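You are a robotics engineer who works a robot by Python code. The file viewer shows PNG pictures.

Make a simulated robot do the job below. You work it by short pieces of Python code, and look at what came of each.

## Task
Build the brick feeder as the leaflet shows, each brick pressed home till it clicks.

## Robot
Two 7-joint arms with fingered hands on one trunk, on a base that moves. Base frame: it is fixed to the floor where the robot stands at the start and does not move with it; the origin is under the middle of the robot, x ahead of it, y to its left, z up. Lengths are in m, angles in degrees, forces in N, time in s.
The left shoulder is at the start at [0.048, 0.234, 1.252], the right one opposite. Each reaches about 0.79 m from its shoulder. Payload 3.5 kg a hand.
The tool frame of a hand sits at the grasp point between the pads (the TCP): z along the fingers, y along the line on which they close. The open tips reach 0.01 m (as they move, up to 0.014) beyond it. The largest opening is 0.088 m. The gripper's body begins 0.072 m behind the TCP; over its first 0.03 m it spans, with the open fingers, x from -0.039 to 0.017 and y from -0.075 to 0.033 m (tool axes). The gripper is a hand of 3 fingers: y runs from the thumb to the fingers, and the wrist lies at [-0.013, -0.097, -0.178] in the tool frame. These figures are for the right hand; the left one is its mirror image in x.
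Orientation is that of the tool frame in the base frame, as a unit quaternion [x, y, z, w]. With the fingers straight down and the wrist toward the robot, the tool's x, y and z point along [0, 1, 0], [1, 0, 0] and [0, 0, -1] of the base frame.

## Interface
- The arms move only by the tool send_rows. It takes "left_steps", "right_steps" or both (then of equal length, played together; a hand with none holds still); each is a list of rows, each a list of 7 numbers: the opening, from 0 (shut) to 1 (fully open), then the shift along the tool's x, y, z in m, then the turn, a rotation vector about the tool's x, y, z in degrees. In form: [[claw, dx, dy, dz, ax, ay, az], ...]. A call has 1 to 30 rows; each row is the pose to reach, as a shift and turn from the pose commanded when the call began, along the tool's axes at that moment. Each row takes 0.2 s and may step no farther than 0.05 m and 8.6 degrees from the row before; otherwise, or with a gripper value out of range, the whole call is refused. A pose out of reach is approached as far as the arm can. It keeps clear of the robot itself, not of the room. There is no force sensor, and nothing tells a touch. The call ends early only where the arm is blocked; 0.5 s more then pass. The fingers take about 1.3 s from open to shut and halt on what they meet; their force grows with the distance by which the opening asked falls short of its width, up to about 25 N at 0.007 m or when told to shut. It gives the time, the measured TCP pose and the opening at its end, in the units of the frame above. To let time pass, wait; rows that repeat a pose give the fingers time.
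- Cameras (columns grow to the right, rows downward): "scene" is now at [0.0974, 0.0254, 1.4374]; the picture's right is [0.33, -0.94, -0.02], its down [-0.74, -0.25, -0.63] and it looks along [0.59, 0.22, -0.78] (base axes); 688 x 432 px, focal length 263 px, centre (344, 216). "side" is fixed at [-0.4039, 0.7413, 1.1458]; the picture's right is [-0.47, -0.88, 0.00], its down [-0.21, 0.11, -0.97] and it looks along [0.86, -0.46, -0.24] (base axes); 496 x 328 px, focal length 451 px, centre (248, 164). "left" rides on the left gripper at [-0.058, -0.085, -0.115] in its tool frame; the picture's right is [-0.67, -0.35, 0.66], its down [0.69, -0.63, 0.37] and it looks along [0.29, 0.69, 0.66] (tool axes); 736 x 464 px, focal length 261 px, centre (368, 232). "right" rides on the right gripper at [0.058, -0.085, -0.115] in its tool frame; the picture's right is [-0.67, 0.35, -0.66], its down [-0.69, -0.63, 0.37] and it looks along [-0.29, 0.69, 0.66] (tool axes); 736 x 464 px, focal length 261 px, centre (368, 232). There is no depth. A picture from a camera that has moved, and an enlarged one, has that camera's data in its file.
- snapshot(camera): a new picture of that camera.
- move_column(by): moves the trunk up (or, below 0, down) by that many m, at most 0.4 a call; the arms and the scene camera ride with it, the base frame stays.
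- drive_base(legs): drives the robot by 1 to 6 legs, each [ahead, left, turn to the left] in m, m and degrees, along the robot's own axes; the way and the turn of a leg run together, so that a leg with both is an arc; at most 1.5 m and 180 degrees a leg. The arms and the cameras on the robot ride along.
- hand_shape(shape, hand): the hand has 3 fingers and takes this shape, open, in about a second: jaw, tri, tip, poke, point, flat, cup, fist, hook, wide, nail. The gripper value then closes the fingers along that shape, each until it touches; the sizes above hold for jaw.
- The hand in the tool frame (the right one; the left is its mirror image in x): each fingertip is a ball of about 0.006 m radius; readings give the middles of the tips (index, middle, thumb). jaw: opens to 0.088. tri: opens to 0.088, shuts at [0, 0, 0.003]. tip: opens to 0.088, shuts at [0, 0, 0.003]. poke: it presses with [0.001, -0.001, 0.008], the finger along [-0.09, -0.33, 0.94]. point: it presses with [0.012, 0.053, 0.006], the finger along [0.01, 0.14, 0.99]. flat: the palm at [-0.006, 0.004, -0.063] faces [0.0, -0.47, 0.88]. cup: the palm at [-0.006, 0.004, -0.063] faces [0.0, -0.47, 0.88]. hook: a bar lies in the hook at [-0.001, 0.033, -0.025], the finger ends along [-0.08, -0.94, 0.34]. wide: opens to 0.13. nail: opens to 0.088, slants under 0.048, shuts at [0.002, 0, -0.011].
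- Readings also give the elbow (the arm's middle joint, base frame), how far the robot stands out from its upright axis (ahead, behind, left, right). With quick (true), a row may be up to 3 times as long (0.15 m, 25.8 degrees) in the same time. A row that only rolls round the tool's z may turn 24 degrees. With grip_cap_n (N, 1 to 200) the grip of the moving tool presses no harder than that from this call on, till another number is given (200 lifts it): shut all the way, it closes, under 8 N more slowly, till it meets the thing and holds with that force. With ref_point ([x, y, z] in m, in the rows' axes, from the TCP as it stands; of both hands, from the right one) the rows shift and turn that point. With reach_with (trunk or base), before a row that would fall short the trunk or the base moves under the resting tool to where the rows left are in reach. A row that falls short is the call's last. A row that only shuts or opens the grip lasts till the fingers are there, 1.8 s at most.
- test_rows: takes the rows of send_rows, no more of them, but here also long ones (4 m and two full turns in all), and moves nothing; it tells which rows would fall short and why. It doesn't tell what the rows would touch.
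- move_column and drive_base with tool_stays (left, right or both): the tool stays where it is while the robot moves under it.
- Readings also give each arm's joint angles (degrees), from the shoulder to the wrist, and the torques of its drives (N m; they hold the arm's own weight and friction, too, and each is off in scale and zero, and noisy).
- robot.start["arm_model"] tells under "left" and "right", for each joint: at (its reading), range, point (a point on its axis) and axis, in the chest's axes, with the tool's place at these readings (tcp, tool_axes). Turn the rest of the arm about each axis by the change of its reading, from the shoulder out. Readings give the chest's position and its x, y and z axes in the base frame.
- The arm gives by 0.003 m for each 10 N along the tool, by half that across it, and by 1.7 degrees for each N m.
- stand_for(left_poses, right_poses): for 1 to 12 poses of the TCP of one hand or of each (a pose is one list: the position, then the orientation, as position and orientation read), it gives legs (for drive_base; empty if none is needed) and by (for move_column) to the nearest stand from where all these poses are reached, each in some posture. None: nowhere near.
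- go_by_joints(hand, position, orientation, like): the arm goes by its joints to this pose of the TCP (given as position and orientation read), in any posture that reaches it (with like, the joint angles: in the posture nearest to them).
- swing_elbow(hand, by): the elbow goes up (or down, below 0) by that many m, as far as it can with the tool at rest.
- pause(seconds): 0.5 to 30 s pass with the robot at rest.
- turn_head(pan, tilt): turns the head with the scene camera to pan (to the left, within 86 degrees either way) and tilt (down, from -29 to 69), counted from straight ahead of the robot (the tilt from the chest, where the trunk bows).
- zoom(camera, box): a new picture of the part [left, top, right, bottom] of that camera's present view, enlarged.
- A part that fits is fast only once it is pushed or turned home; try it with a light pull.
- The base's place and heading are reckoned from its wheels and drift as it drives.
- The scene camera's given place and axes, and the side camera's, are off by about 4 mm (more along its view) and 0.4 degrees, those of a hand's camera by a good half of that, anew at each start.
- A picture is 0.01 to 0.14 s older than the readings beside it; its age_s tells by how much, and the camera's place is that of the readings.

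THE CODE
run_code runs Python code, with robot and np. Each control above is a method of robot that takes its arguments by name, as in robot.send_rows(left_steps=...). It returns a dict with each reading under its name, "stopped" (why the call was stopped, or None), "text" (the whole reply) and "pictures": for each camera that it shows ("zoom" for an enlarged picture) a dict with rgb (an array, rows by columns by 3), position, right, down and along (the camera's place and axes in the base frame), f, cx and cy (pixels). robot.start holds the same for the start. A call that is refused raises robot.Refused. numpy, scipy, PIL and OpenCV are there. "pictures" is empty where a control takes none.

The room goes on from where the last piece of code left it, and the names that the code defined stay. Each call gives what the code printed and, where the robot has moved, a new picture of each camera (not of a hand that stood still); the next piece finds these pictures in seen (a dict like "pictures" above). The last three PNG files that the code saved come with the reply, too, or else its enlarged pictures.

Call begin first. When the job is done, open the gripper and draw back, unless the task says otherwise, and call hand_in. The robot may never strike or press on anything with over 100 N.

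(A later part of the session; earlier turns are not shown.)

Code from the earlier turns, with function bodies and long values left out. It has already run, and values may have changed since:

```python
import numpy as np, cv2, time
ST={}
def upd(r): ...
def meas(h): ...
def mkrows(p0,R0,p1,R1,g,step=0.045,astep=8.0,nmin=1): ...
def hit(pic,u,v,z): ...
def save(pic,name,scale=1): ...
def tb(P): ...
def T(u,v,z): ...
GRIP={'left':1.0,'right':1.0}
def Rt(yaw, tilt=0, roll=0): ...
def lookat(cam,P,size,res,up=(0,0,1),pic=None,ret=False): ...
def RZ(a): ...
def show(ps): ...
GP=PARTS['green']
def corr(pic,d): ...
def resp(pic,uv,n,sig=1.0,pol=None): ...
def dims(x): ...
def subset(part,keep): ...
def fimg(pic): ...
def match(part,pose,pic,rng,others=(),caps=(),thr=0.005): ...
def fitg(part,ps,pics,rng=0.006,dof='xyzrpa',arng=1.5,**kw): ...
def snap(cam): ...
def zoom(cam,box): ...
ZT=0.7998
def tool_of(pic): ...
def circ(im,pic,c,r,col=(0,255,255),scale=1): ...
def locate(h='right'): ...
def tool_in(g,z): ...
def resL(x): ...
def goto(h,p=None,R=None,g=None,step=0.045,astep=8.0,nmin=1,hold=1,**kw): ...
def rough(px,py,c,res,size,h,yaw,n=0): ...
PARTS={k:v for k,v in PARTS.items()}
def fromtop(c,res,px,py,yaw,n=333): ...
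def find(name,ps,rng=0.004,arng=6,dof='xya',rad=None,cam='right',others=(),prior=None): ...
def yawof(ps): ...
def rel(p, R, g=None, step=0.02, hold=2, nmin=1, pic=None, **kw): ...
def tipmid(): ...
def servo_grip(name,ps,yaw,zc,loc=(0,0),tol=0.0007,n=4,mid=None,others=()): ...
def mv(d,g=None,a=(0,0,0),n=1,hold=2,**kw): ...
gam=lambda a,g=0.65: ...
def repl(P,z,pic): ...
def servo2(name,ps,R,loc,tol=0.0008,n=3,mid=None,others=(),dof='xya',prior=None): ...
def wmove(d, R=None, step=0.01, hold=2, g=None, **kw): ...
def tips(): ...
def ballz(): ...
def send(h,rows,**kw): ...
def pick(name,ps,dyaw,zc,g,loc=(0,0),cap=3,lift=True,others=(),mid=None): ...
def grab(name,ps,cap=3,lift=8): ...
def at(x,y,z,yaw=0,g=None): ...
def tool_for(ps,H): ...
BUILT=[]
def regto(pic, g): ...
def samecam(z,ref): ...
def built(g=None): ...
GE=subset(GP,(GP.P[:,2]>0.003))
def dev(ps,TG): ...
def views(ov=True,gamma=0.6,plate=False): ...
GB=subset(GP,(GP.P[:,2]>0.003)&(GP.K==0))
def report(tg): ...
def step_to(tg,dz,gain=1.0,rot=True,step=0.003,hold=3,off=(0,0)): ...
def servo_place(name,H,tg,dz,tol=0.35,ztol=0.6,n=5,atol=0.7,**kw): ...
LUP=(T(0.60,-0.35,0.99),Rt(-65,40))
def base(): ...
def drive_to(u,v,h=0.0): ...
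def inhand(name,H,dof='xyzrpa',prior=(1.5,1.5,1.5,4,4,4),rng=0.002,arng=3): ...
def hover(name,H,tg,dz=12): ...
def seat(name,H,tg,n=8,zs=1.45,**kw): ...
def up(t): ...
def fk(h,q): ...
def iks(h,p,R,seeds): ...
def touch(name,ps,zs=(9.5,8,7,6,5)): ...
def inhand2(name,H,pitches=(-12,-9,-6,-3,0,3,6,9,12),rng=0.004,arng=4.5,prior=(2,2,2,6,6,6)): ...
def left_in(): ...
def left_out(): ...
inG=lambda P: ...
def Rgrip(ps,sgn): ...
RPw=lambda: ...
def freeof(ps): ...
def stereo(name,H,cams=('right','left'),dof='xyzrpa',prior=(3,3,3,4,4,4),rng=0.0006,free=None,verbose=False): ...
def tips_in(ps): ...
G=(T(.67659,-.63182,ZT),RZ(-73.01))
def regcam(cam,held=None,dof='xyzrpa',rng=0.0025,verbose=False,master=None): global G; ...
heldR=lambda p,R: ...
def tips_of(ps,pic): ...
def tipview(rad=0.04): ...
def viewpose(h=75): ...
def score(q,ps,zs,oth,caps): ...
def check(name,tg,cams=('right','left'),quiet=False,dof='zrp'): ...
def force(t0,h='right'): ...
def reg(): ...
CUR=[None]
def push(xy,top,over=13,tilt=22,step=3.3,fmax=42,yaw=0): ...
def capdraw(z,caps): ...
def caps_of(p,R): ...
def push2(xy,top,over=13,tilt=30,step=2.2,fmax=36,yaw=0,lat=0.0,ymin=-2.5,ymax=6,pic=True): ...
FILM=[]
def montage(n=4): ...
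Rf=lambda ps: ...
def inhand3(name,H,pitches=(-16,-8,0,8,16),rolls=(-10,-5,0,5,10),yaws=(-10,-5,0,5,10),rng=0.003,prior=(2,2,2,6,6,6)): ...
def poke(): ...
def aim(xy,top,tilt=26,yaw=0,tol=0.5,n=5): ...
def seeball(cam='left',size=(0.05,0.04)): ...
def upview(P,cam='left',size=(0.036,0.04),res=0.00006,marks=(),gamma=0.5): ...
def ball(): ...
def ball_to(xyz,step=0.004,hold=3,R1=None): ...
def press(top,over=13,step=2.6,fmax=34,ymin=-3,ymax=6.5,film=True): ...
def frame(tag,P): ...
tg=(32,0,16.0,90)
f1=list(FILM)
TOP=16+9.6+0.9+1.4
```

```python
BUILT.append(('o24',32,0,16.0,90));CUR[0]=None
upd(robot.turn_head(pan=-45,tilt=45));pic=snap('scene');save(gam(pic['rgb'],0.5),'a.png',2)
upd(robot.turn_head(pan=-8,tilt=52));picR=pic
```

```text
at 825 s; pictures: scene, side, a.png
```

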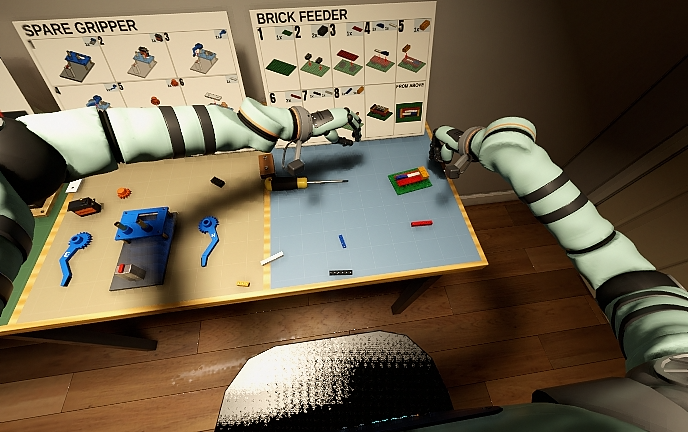

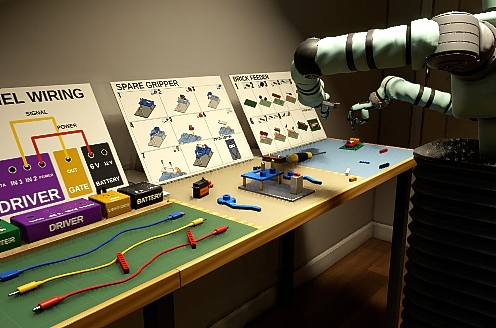

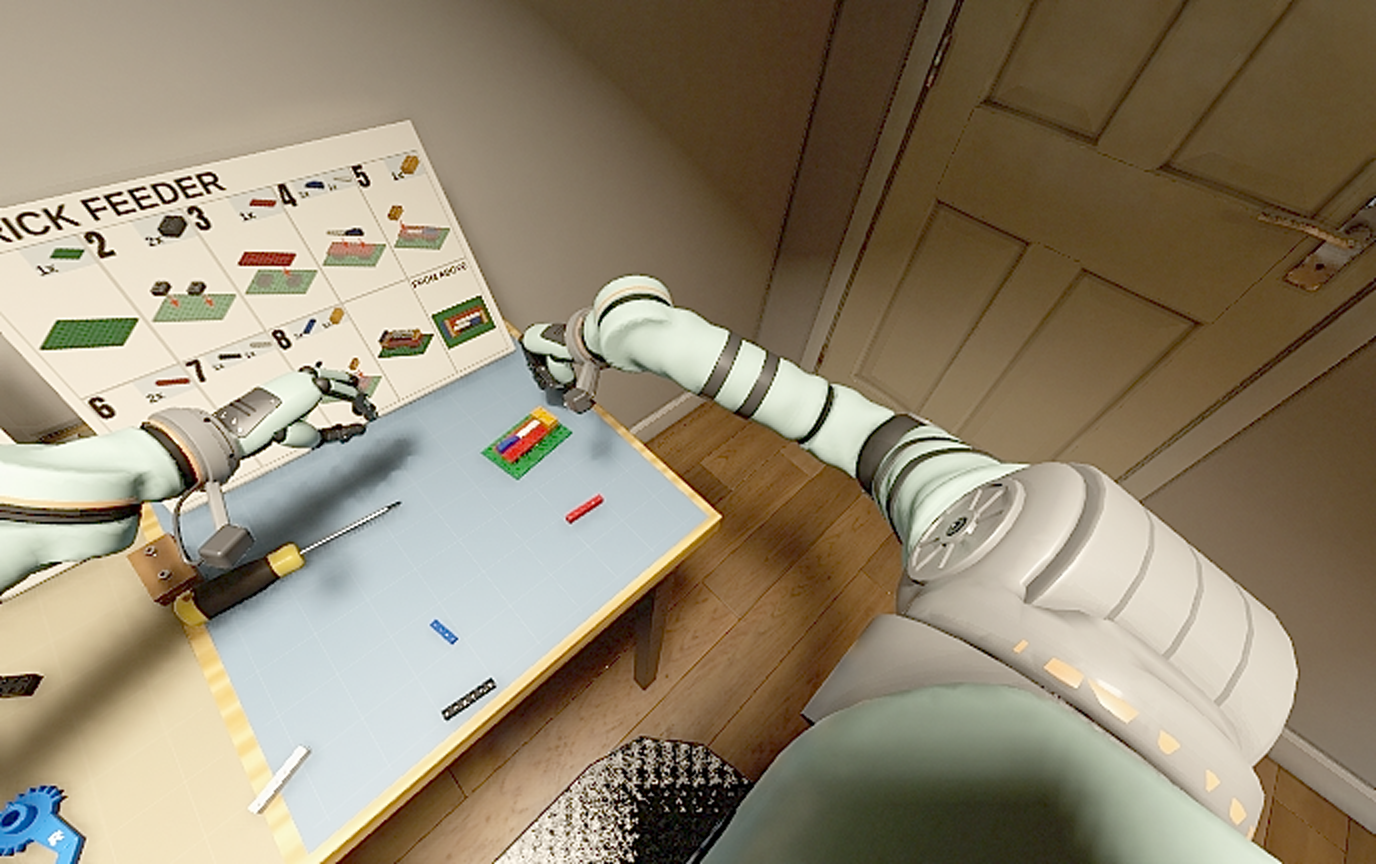

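```python
for px in [(1330,790),(1270,762),(644,686),(700,405)]: print(px,np.round(tb(hit(picR,px[0]/2,px[1]/2,0))*1000))
pic=snap('scene')
for px in [(396,314)]: print('leg',np.round(tb(hit(pic,*px,0))*1000))
for zz in (0.2,0.3):
  for px in [(360,332),(400,337),(435,365),(452,408),(280,345),(238,378),(218,425)]: print(zz,px,np.round(tb(hit(pic,*px,zz))*1000))
print(base())
```

```text
(1330, 790) [ -818. -1749.     0.]
(1270, 762) [ -699. -1706.     0.]
(644, 686) [ 463. -712.    0.]
(700, 405) [ 1012. -1455.     0.]
leg [ 456. -724.    0.]
0.2 (360, 332) [ 379. -519.  200.]
0.2 (400, 337) [ 340. -674.  200.]
0.2 (435, 365) [ 228. -782.  200.]
0.2 (452, 408) [  91. -801.  200.]
0.2 (280, 345) [ 375. -203.  200.]
0.2 (238, 378) [286. -49. 200.]
0.2 (218, 425) [156.  10. 200.]
0.3 (360, 332) [ 369. -510.  300.]
0.3 (400, 337) [ 333. -651.  300.]
0.3 (435, 365) [ 231. -750.  300.]
0.3 (452, 408) [ 106. -768.  300.]
0.3 (280, 345) [ 365. -221.  300.]
0.3 (238, 378) [284. -81. 300.]
0.3 (218, 425) [166. -28. 300.]
(np.float64(0.1257271831273329), np.float64(-0.41279302976536086), 0.4499999999999993)
at 825 s; pictures: none, as the robot has not moved
```

```python
upd(robot.hand_shape(shape='tip',hand='right'));GRIP['right']=1.0
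Rp=Rt(yawof(G)+90);goto('right',at(32,0,55)[0],Rp,0.5,hold=2)
for zz in (38,21.5,21.5):
    reg();p,R=stereo.tool;Rp=Rt(yawof(G)+90);p1=at(32,0,zz)[0]-Rp.apply(tipmid());rows=mkrows(p,R,p1,Rp,0.5,0.006,3.0);send('right',rows+[rows[-1]]*3)
reg();p,R=stereo.tool;print(inG(p+R.apply(tipmid())))
mv([0,0,0],g=0.0,hold=2,grip_cap_n=3);tips();reg();p,R=stereo.tool
Gt=(T(0.692,-0.618,ZT),RZ(-73));Hg=(R.inv().apply(G[0]-p),R.inv()*G[1]);p1,R1=tool_for(Gt,Hg);p1[2]=p[2]+0.0003
rows=mkrows(p,R,p1,R1,0.0,0.004,1.0);print(len(rows));send('right',rows+[rows[-1]]*2)
G=Gt;mv([0,0,0],g=0.48,hold=2);wmove([0,0,40],step=0.01,hold=2);reg();print(show(G));check('o24',(32,0,16.0,90)) if False else None
```

```text
[32.5362  0.1683 20.95  ]
832.3 0.028 [[-0.0003, 0.0187, 0.0033], [-0.008, -0.003, -0.0423], [-0.0005, -0.0213, 0.003]]
base now uvz [ 653.94 -652.62  799.8 ] yaw -78.66 pitch 0.00 roll 0.00
14
base now uvz [ 692.91 -618.78  799.8 ] yaw -73.94 pitch 0.00 roll 0.00
uvz [ 692.91 -618.78  799.8 ] yaw -73.94 pitch 0.00 roll 0.00
at 839 s; pictures: scene, right, side, 2550_zoom.png, 2553_zoom.png, 2559_zoom.png
```

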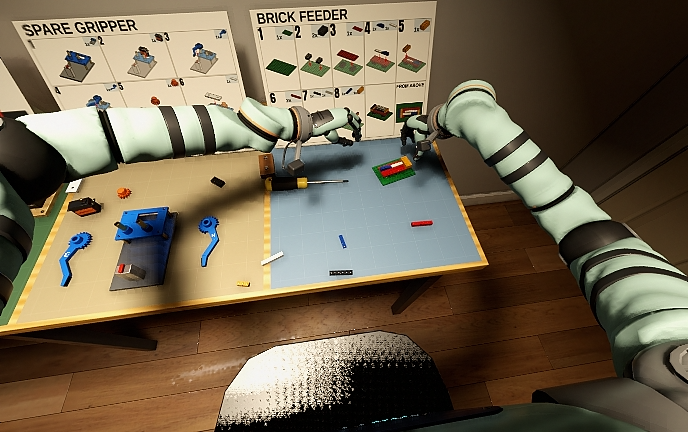

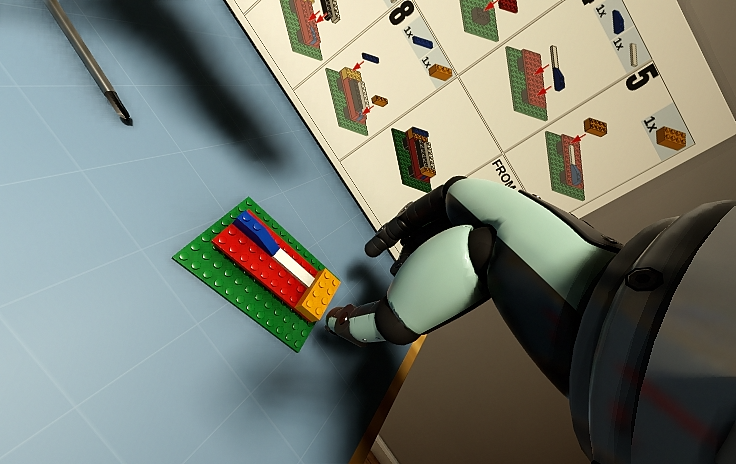

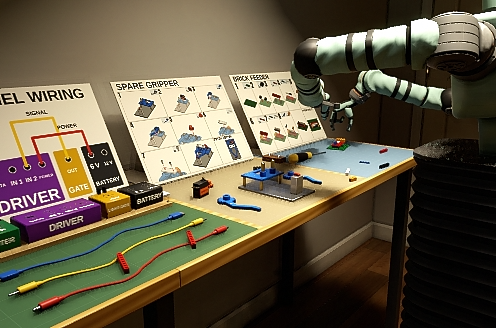

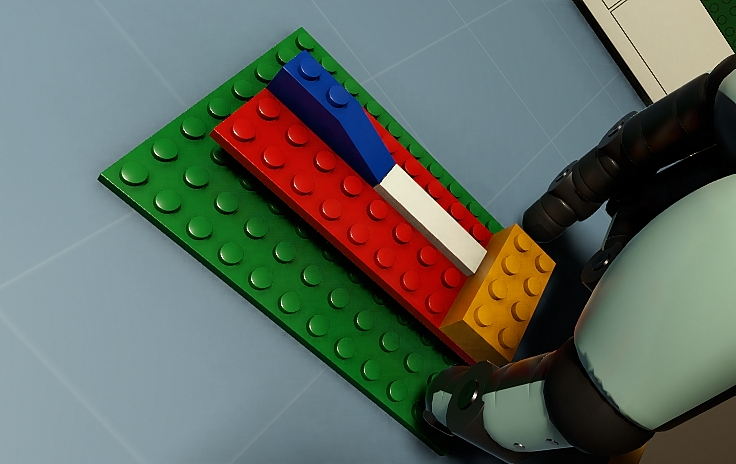

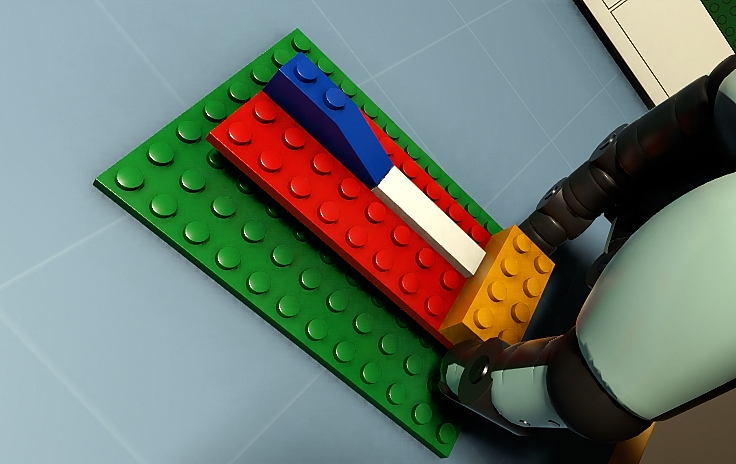

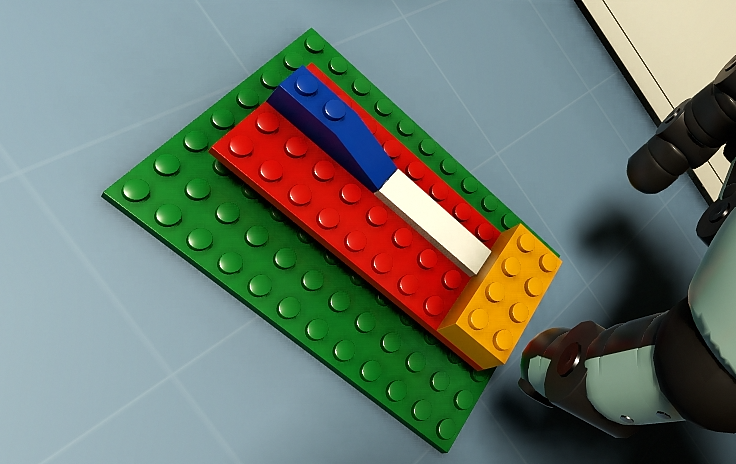

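```python
print(show(LUP))
goto('right',T(0.60,-0.62,0.94),Rt(40),0.25)
goto('left',T(0.655,-0.35,0.99),LUP[1])
drive_to(0.07,-0.41);drive_to(0.07,0.10);drive_to(0.07,0.52)
print(show(meas('right')),show(meas('left')))
```

```text
uvz [ 600. -350.  990.] yaw 25.00 pitch 0.00 roll 140.00
None (np.float64(0.06720997950502525), np.float64(-0.405166963923435), -0.15000000000000213)
None (np.float64(0.0675221707449853), np.float64(0.09478394620337903), 0.25)
None (np.float64(0.06768686587669973), np.float64(0.5136601485299299), 0.4499999999999993)
uvz [548.35 304.84 939.6 ] yaw 130.41 pitch 0.11 roll 179.97 uvz [597.96 576.48 992.7 ] yaw 25.05 pitch -0.22 roll 140.11
at 849 s; pictures: scene, right, left, side
```

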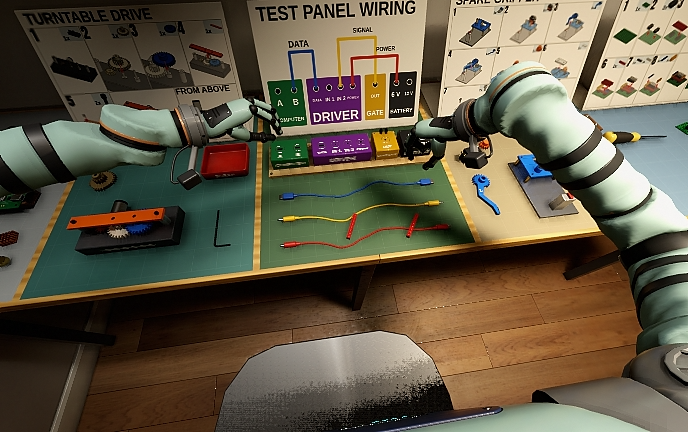

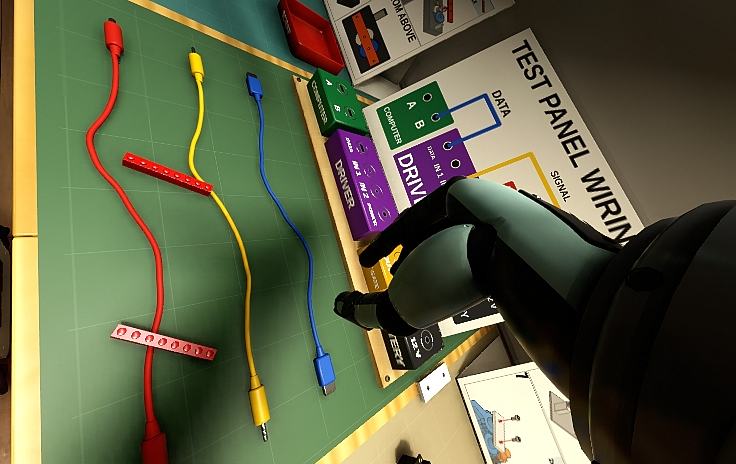

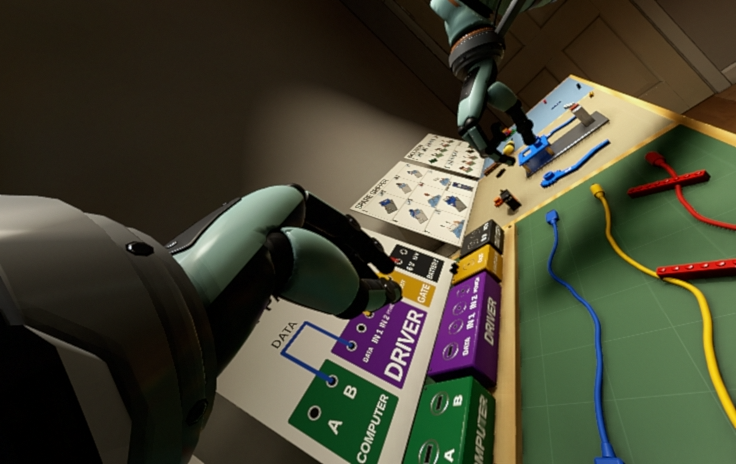

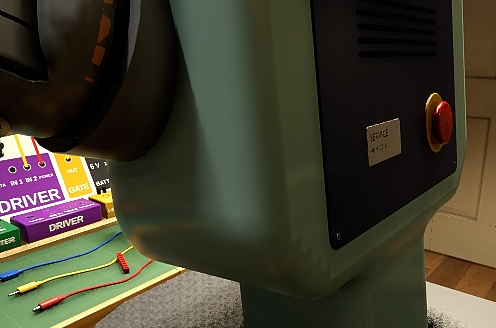

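```python
pic=snap('right')
def guess(pic,p0,p1,h):
    a,b=hit(pic,*p0,ZT+h),hit(pic,*p1,ZT+h);c=(a+b)/2;d=tb(b)-tb(a);print('len',np.linalg.norm(d));return (np.r_[c[:2],ZT],RZ(np.degrees(np.arctan2(d[1],d[0]))))
ra=guess(pic,(113,330),(215,354),0.0096);rb=guess(pic,(125,158),(213,188),0.0096);print(show(ra),show(rb))
ra=find('r18',ra,rng=0.004,arng=3,dof='xya');ia=find.im
rb=find('r18',rb,rng=0.004,arng=3,dof='xya');save(np.vstack([ia,find.im]),'a.png')
save(gam(lookat('left',ra[0],(0.1,0.05),0.1/736),0.6),'b.png')
```

```text
len 0.06389672836879383
len 0.06299556260072738
uvz [473.7  301.16 799.8 ] yaw -32.07 pitch 0.00 roll 0.00 uvz [488.2  438.17 799.8 ] yaw -19.41 pitch 0.00 roll 0.00
fit [0.49 0.18 0.   0.   0.   0.65] [(477, 502, 0.119)] sd [0.08 0.04 0.15]
r18 uvz [474.22 300.6  799.8 ] yaw -32.91 pitch 0.00 roll 0.00
fit [ 0.06  0.23  0.    0.    0.   -0.23] [(511, 511, 0.096)] sd [0.05 0.03 0.08]
r18 uvz [487.95 438.73 799.8 ] yaw -22.64 pitch 0.00 roll 0.00
at 849 s; pictures: a.png, b.png
```

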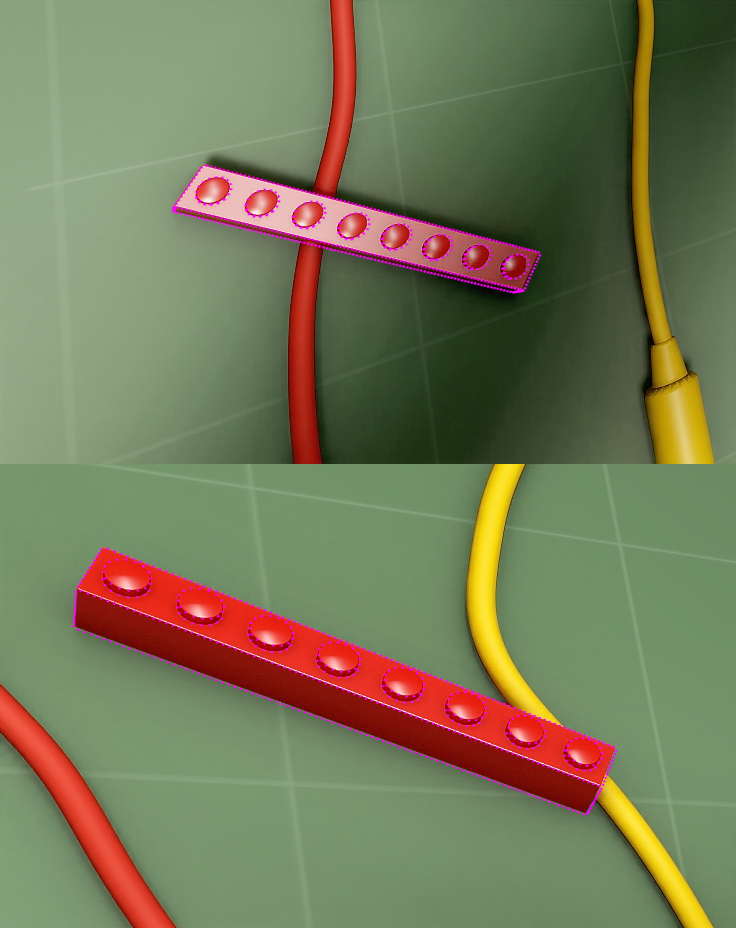

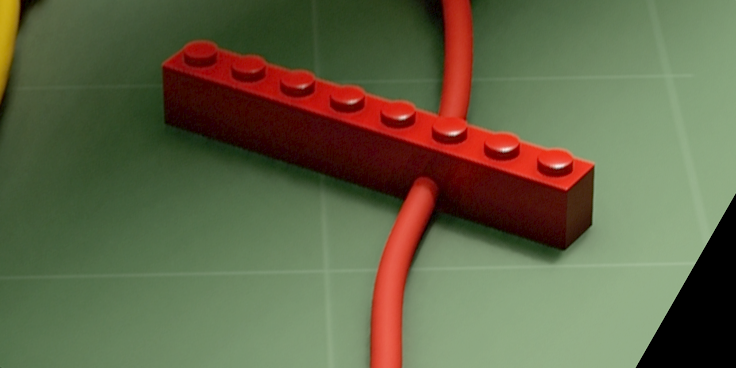

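```python
drive_to(0.06,0.47)
ra=pick('r18',ra,90,0.0077,0.22,loc=(0.0025,0));save(find.im,'a.png');print(ballz(),ST['right_joint angles'])
save(gam(lookat('left',ra[0]+[0,0,0.008],(0.1,0.06),0.1/736),0.6),'b.png')
```

```text
None (np.float64(0.06162913066117093), np.float64(0.4699361980672997), 0.05000000000000071)
fit [0.03 0.22 0.   0.   0.   0.71] [(275, 314, 0.042)] sd [0.08 0.13 0.4 ]
r18 uvz [473.95 302.25 799.8 ] yaw -32.95 pitch 0.00 roll 0.00
to go [-1.02  0.25  5.57] [-0.34  0.13 -0.24]
fit [0.31 0.18 0.   0.   0.   0.75] [(291, 327, 0.049)] sd [0.08 0.14 0.48]
r18 uvz [473.91 301.06 799.8 ] yaw -32.96 pitch 0.00 roll 0.00
to go [-0.91  0.74  0.72] [ 0.21 -0.13  0.28]
fit [0.21 0.21 0.   0.   0.   0.73] [(293, 327, 0.053)] sd [0.08 0.14 0.48]
r18 uvz [473.92 301.06 799.8 ] yaw -32.97 pitch 0.00 roll 0.00
to go [-0.95  0.7  14.62] [ 0.21 -0.13  0.3 ]
fit [-0.1   0.16  0.    0.    0.    0.64] [(300, 331, 0.063)] sd [0.08 0.17 0.57]
r18 uvz [475.31 300.78 799.8 ] yaw -33.08 pitch 0.00 roll 0.00
to go [ 0.23 -2.01  0.5 ] [ 0.31  0.21 -0.07]
fit [-0.12  0.13  0.    0.    0.    0.54] [(306, 365, 0.07)] sd [0.08 0.15 0.59]
r18 uvz [473.17 301.13 799.8 ] yaw -33.29 pitch 0.00 roll 0.00
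to go [ 0.05  1.88 -0.43] [-0.39 -0.14  0.13]
0.007282093747149498 [20.6, 44.7, -24.0, 118.3, 79.3, -81.2, 9.5]
at 856 s; pictures: scene, right, left, side, a.png, b.png
```

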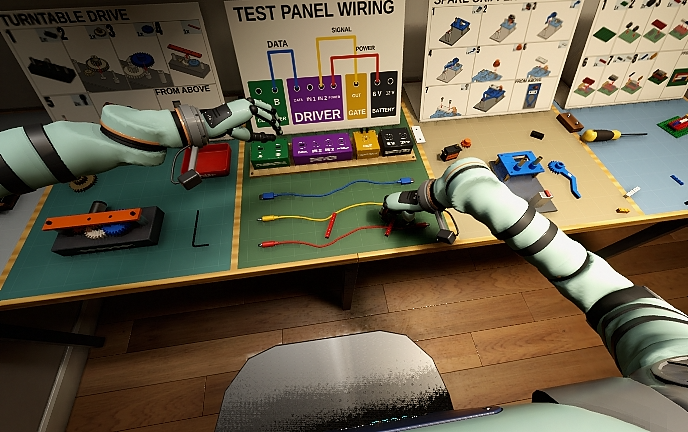

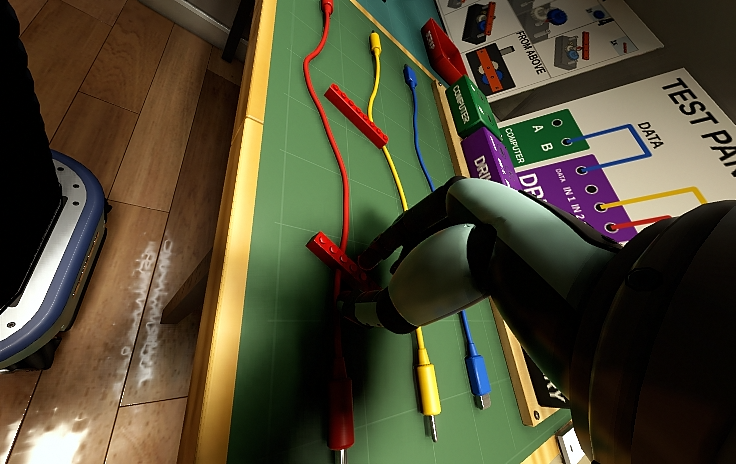

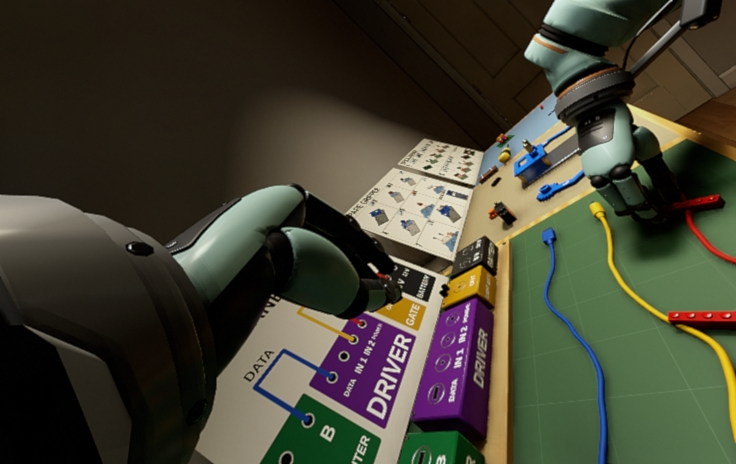

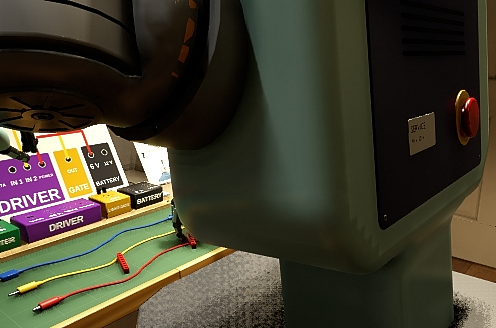

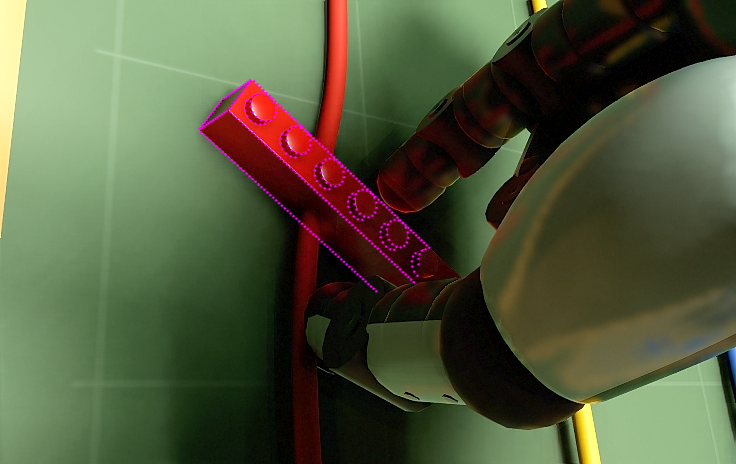

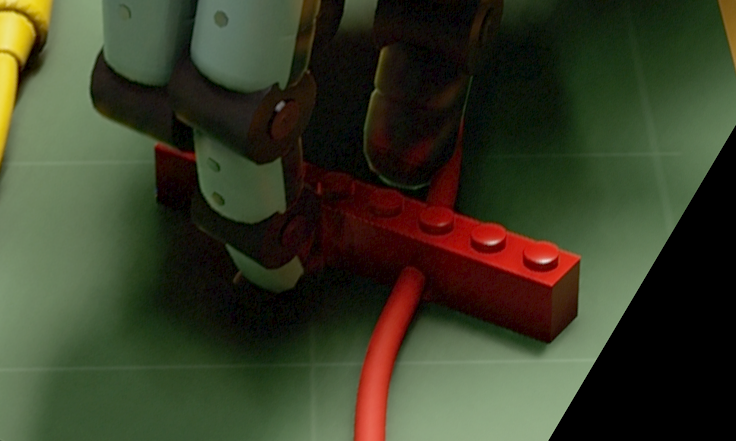

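```python
mv([0,1.0,-0.3],hold=2);ra=find('r18',ra,rng=0.002,arng=0.75)
H=grab('r18',ra,cap=3,lift=10);save(find.im,'a.png')
save(gam(lookat('left',ra[0]+[0,0,0.008],(0.1,0.06),0.1/736),0.6),'b.png')
```

```text
fit [0.28 0.15 0.   0.   0.   0.21] [(310, 368, 0.069)] sd [0.08 0.14 0.57]
r18 uvz [474.53 301.61 799.8 ] yaw -33.08 pitch 0.00 roll 0.00
857.9 0.0 [[0.0006, 0.0105, 0.0049], [-0.0073, -0.004, -0.0393], [-0.0003, -0.0071, 0.0037]]
expected in hand [ 2.8786 -0.0934 10.8168]
859.3 0.002 [[0.001, 0.0096, 0.0037], [-0.0074, -0.0031, -0.0437], [-0.0001, -0.0081, 0.0027]]
in hand [ 3.21  0.43 10.59] by tips [ 3.01  0.75 11.04] grip height 7.8 uvz [473.87 299.94 808.52] yaw -30.89 pitch 0.02 roll -1.33
at 859 s; pictures: scene, right, side, a.png, b.png
```

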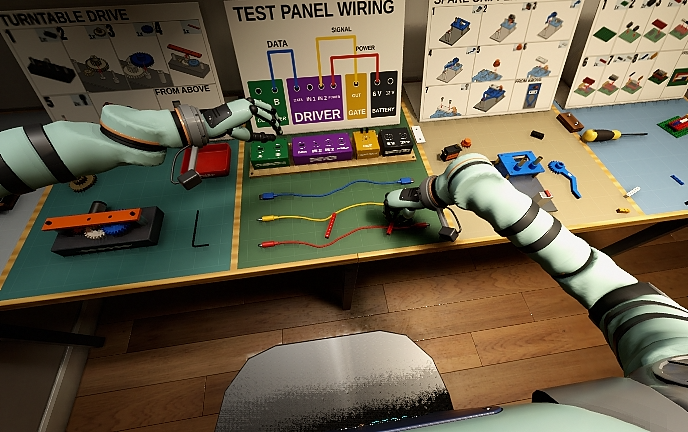

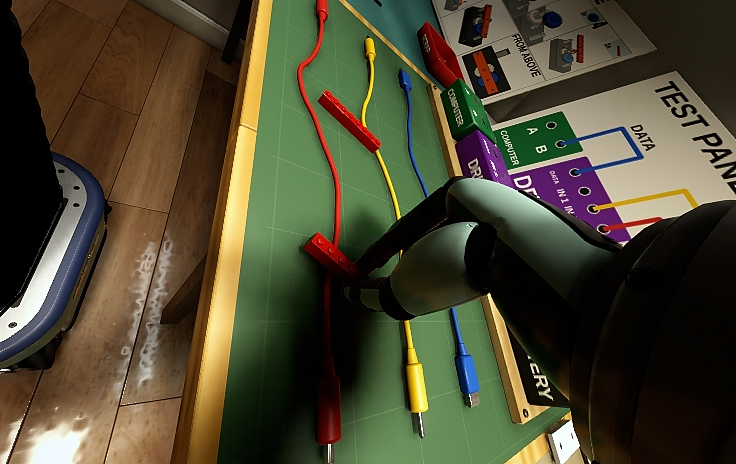

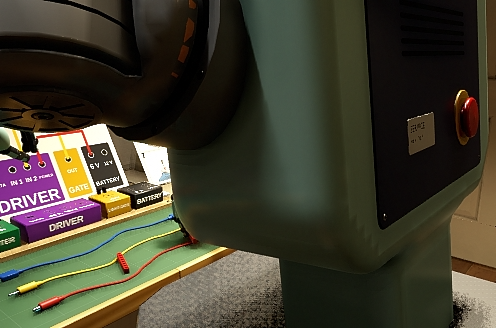

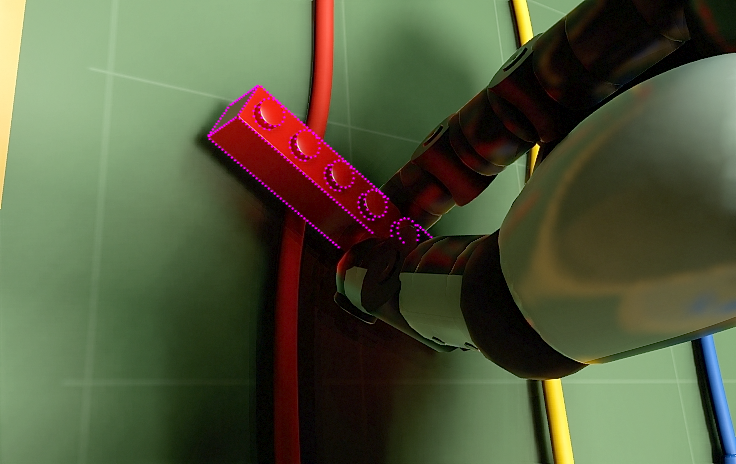

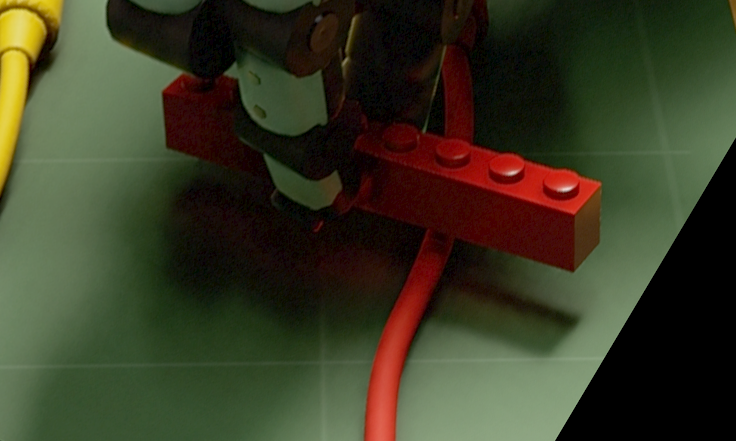

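```python
wmove([0,0,40],step=0.012,hold=0)
goto('right',T(0.56,0.27,0.91),Rt(35),step=0.03,astep=5)
H=inhand('r18',H,prior=(.7,.7,.7,4,4,4))
drive_to(0.07,0.05);H=inhand('r18',H,prior=(.7,.7,.7,4,4,4));tips()
drive_to(0.09,-0.44);H=inhand('r18',H,prior=(.7,.7,.7,4,4,4));tips();save(find.im,'a.png')
```

```text
in hand [ 3.06  0.77 11.14] by tips [ 3.07  0.75 11.11] grip height 7.9 uvz [558.79 270.96 897.71] yaw -52.71 pitch -0.12 roll -1.12
None (np.float64(0.06655622659258129), np.float64(0.05191068003558588), 0.05000000000000071)
in hand [ 3.1   0.78 11.17] by tips [ 3.12  0.75 11.13] grip height 7.9 uvz [ 565.79 -142.74  897.54] yaw -52.55 pitch -0.12 roll -1.02
864.8 0.002 [[0.001, 0.0096, 0.0037], [-0.0074, -0.0031, -0.0437], [-0.0001, -0.0081, 0.0027]]
None (np.float64(0.08912305827928718), np.float64(-0.4434970693059276), 0.34999999999999787)
in hand [ 3.85  1.2  11.14] by tips [ 3.97  1.   10.85] grip height 7.4 uvz [ 589.31 -633.63  895.72] yaw -55.18 pitch 0.38 roll -1.49
868.1 0.0014 [[0.001, 0.0096, 0.0037], [-0.0074, -0.0031, -0.0437], [0.0009, -0.0076, 0.0032]]
at 868 s; pictures: scene, right, left, side, a.png
```

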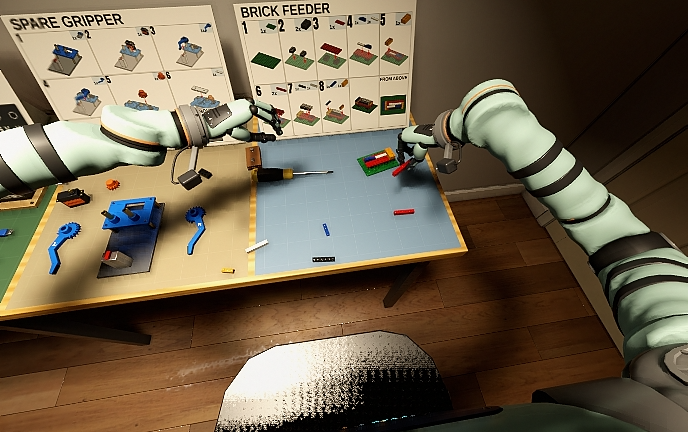

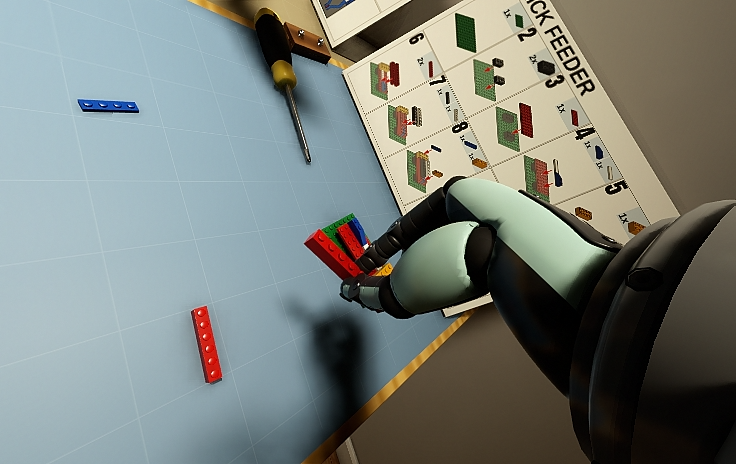

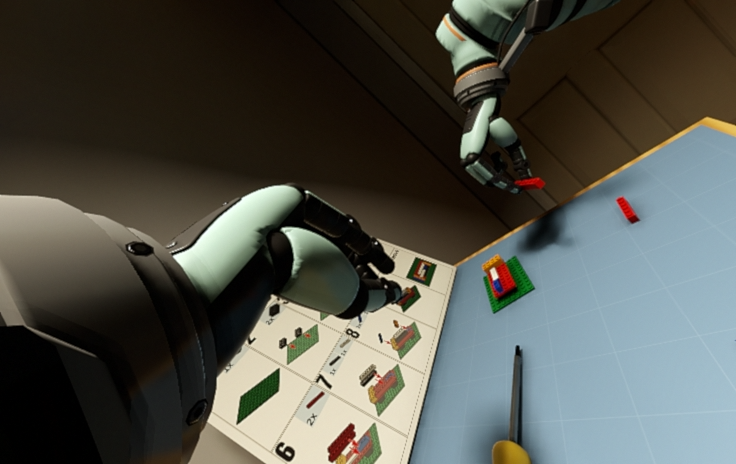

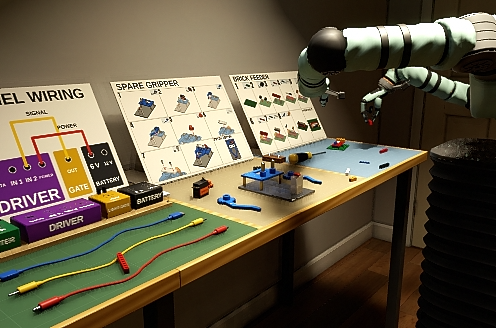

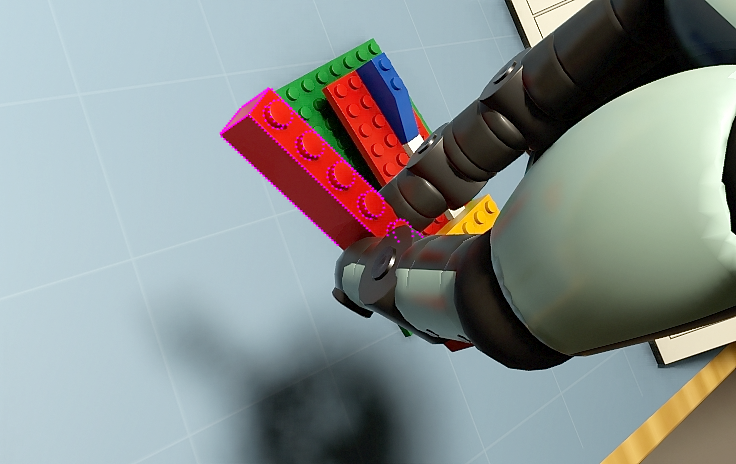

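```python
tg=(-8,12,16.0,0);tgo=(-8.9,12.9,16.0,0)
CUR[0]=lambda p,R:(PARTS['r18'],(p+R.apply(H[0]),R*H[1]))
p,R=tool_for(at(*tgo),H);goto('right',p+[0,0,0.05],R,step=0.025,astep=5,hold=2);reg();print(show(G))
p,R=tool_for(at(*tgo),H);goto('right',p+[0,0,0.016],R,step=0.01,hold=2)
LOBS=(T(0.69,-0.48,0.93),Rt(-68,33));goto('left',*LOBS,step=0.03,hold=3)
H=stereo('r18',H,rng=0.001);report(tgo);H=stereo('r18',H,rng=0);report(tgo);tips();save(views(),'a.png')
```

```text
base now uvz [ 696.08 -614.92  799.8 ] yaw -73.28 pitch 0.00 roll 0.00
uvz [ 696.08 -614.92  799.8 ] yaw -73.28 pitch 0.00 roll 0.00
base now uvz [ 694.55 -612.99  799.8 ] yaw -73.37 pitch 0.00 roll 0.00
dev [ 2.21 -0.74 15.27] rot [-2.34  0.69  5.19] | hand [ 3.37  0.36 11.32] [0.08, 0.13] j1 13.6 j6 0.26
dev [ 2.19 -0.77 15.33] rot [-2.41  0.71  5.2 ] | hand [ 3.39  0.33 11.3 ] [0.08, 0.12] j1 13.6 j6 0.26
872.9 0.0011 [[0.001, 0.0096, 0.0037], [-0.0074, -0.0031, -0.0437], [0.0003, -0.008, 0.0029]]
at 873 s; pictures: scene, right, left, side, a.png
```

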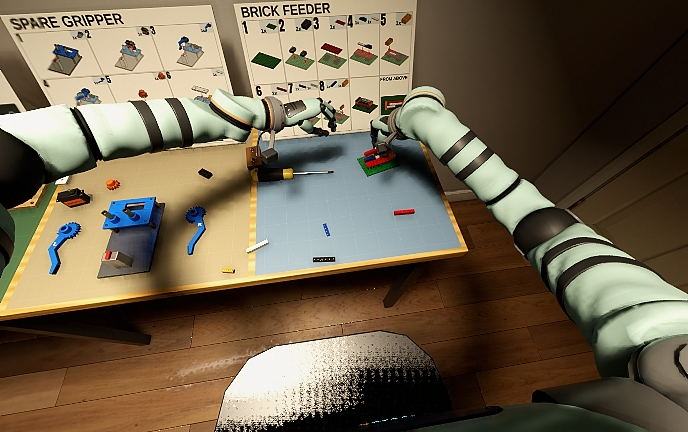

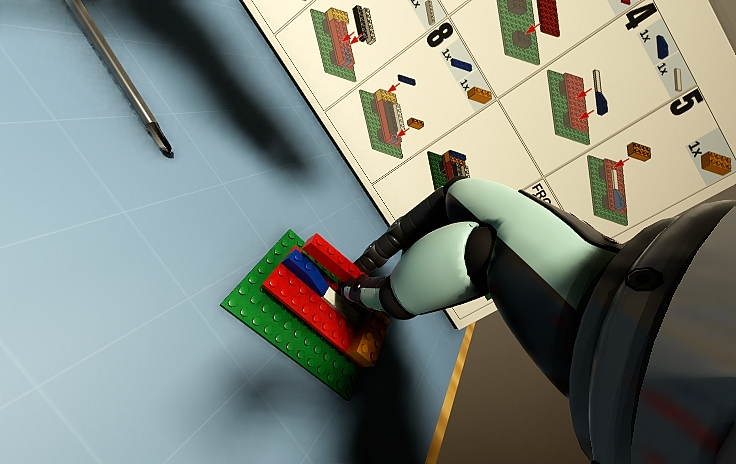

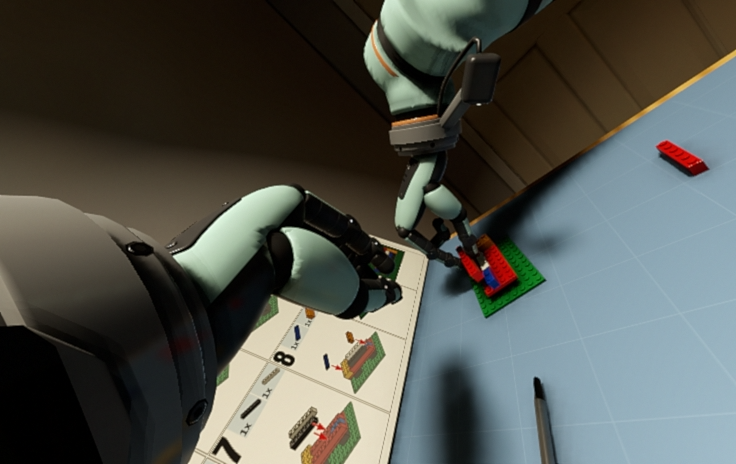

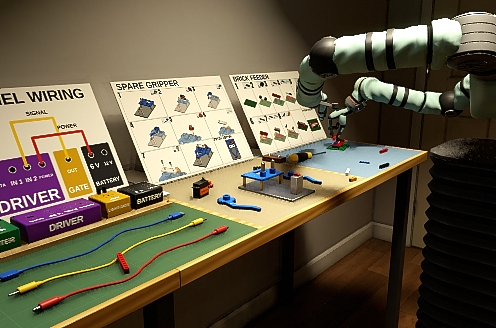

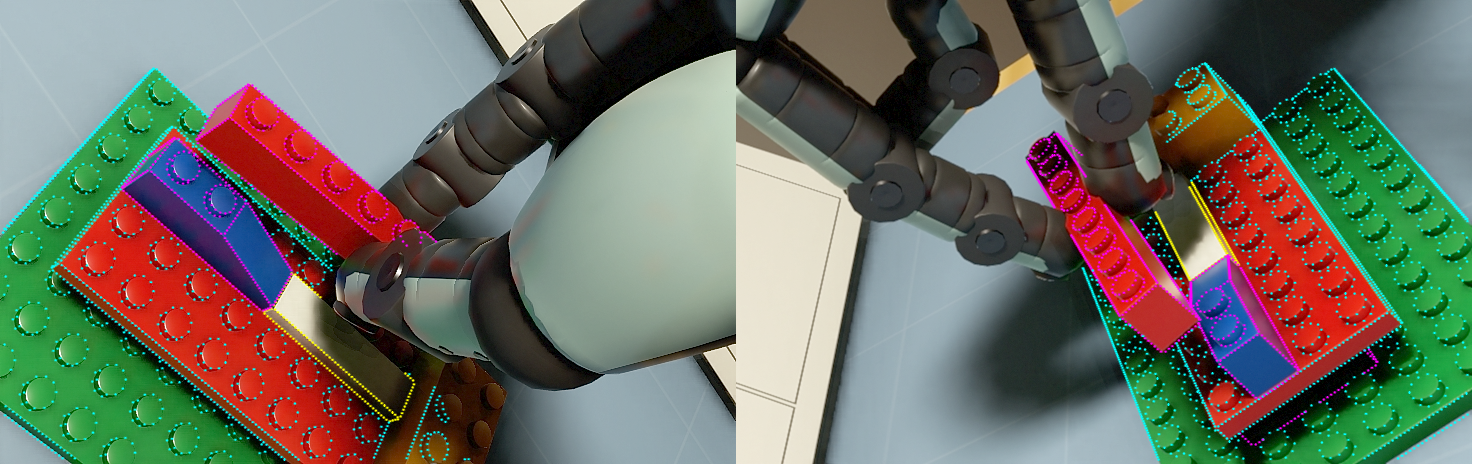

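```python
H=servo_place('r18',H,tgo,12,n=4,tol=0.5,ztol=0.8,atol=0.6)
H=servo_place('r18',H,tgo,7.5,n=2,tol=0.6,ztol=0.8,atol=0.7)
H=servo_place('r18',H,(-8.6,12.5,16.0,0),3.6,n=3,tol=0.5,ztol=0.6,atol=0.6);tips();save(views(),'a.png')
```

```text
dev [ 2.19 -0.77 15.33] rot [-2.41  0.71  5.2 ] | hand [ 3.39  0.33 11.3 ] [0.08, 0.12] j1 13.6 j6 0.26
dev [-0.35  0.12 12.8 ] rot [-0.03  0.35 -0.07] | hand [ 3.43  0.39 11.4 ] [0.09, 0.14] j1 13.0 j6 0.25
dev [-0.93  1.03 12.15] rot [-0.47  1.18 -4.22] | hand [ 4.12  1.22 11.53] [0.09, 0.14] j1 12.9 j6 0.21
! plate fit right 0.3
dev [-0.17  0.02 12.77] rot [-0.42 -0.6  -0.77] | hand [ 4.09  0.83 11.1 ] [0.07, 0.11] j1 12.7 j6 0.24
dev [-0.13 -0.31 12.25] rot [-0.75  0.05  1.03] | hand [ 3.9   0.58 10.93] [0.08, 0.13] j1 12.9 j6 0.23
dev [-0.13 -0.31 12.25] rot [-0.75  0.05  1.03] | hand [ 3.9   0.58 10.93] [0.08, 0.13] j1 12.9 j6 0.23
! plate fit right 0.29
base now uvz [ 696.33 -613.31  799.8 ] yaw -73.26 pitch 0.00 roll 0.00
dev [ 1.05 -0.39  7.35] rot [-0.48 -0.38  0.07] | hand [ 3.9   0.38 10.7 ] [0.05, 0.14] j1 12.6 j6 0.24
dev [ 0.05 -0.5   7.43] rot [-0.   -0.15  0.04] | hand [ 3.91  0.35 10.69] [0.06, 0.14] j1 12.7 j6 0.23
dev [-0.25 -0.1   7.43] rot [-0.   -0.15  0.04] | hand [ 3.91  0.35 10.69] [0.06, 0.14] j1 12.7 j6 0.23
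! plate fit right 0.3
base now uvz [ 697.81 -623.13  799.8 ] yaw -73.47 pitch 0.00 roll 0.00
dev [-10.62   0.19   3.59] rot [-0.34 -0.68  0.23] | hand [ 3.75  0.72 10.88] [0.04, 0.09] j1 11.5 j6 0.09
base now uvz [ 699.18 -629.43  799.8 ] yaw -73.44 pitch 0.00 roll 0.00
dev [-9.01  0.77  2.48] rot [1.08 0.59 0.32] | hand [ 3.93  0.22 10.74] [0.05, 0.13] j1 12.3 j6 0.28
base now uvz [ 698.28 -626.59  799.8 ] yaw -73.85 pitch 0.00 roll 0.00
dev [ 1.18 -0.12  3.95] rot [0.04 0.09 0.7 ] | hand [ 3.83  0.23 10.82] [0.05, 0.15] j1 12.9 j6 0.17
882.8 0.0024 [[0.001, 0.0096, 0.0037], [-0.0074, -0.0031, -0.0437], [0.0012, -0.0088, 0.002]]
at 883 s; pictures: scene, right, side, a.png
```

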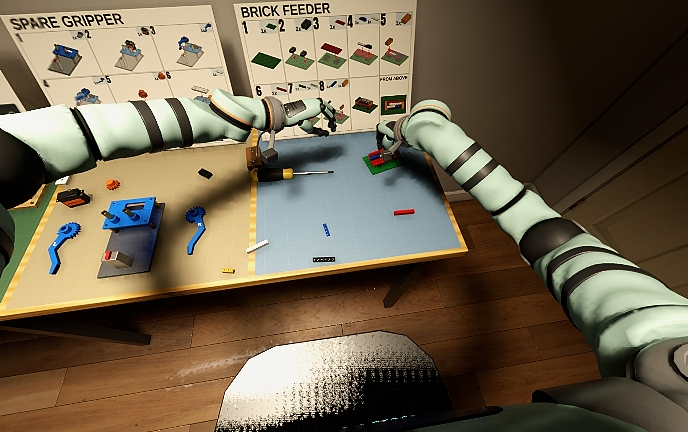

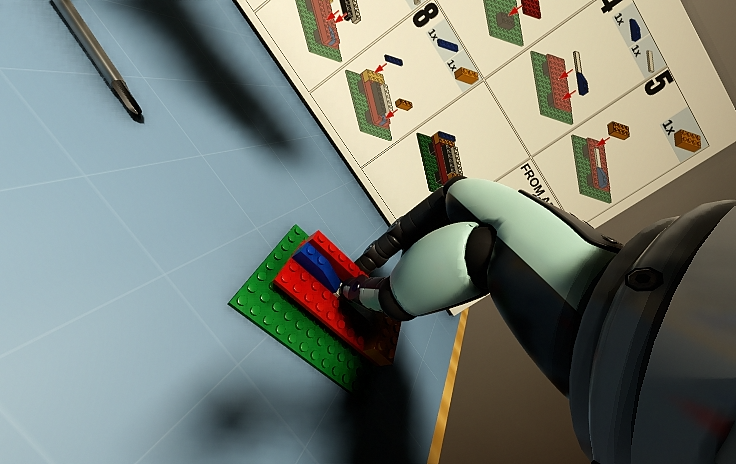

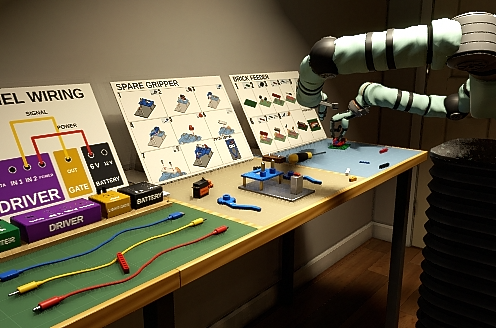

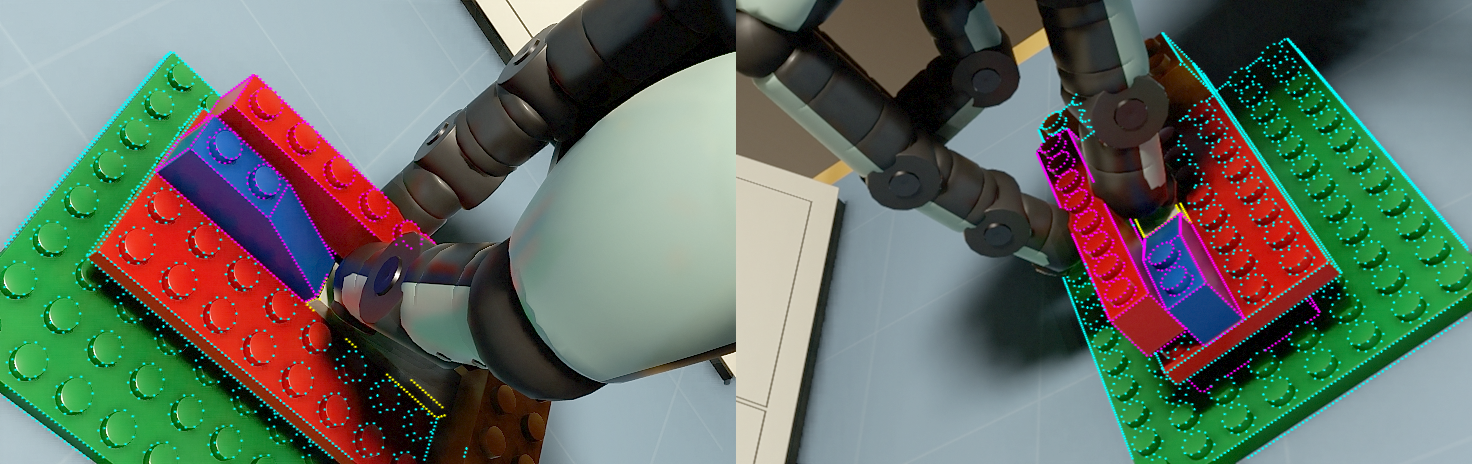

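```python
print(len(GB.P),len(GE.P),len(GP.P),np.bincount(GB.K),np.bincount(GE.K),np.bincount(GP.K))
```

```text
454 2374 2844 [454] [454 960 960] [924 960 960]
at 883 s; pictures: none, as the robot has not moved
```

```python
print(GB.P[:,2].min(),GB.P[:,2].max(),GE.P[:,2].min(),[k for k in vars(GB)],[k for k in vars(PARTS['r18'])])
```

```text
0.0032 0.0032 0.0032 ['nx', 'ny', 'h', 'kind', 'sr', 'sh', 'a', 'b', 'planes', 'edges', 'studs', 'P', 'T', 'N1', 'N2', 'K'] ['nx', 'ny', 'h', 'kind', 'sr', 'sh', 'a', 'b', 'planes', 'edges', 'studs', 'P', 'T', 'N1', 'N2', 'K']
at 883 s; pictures: none, as the robot has not moved
```

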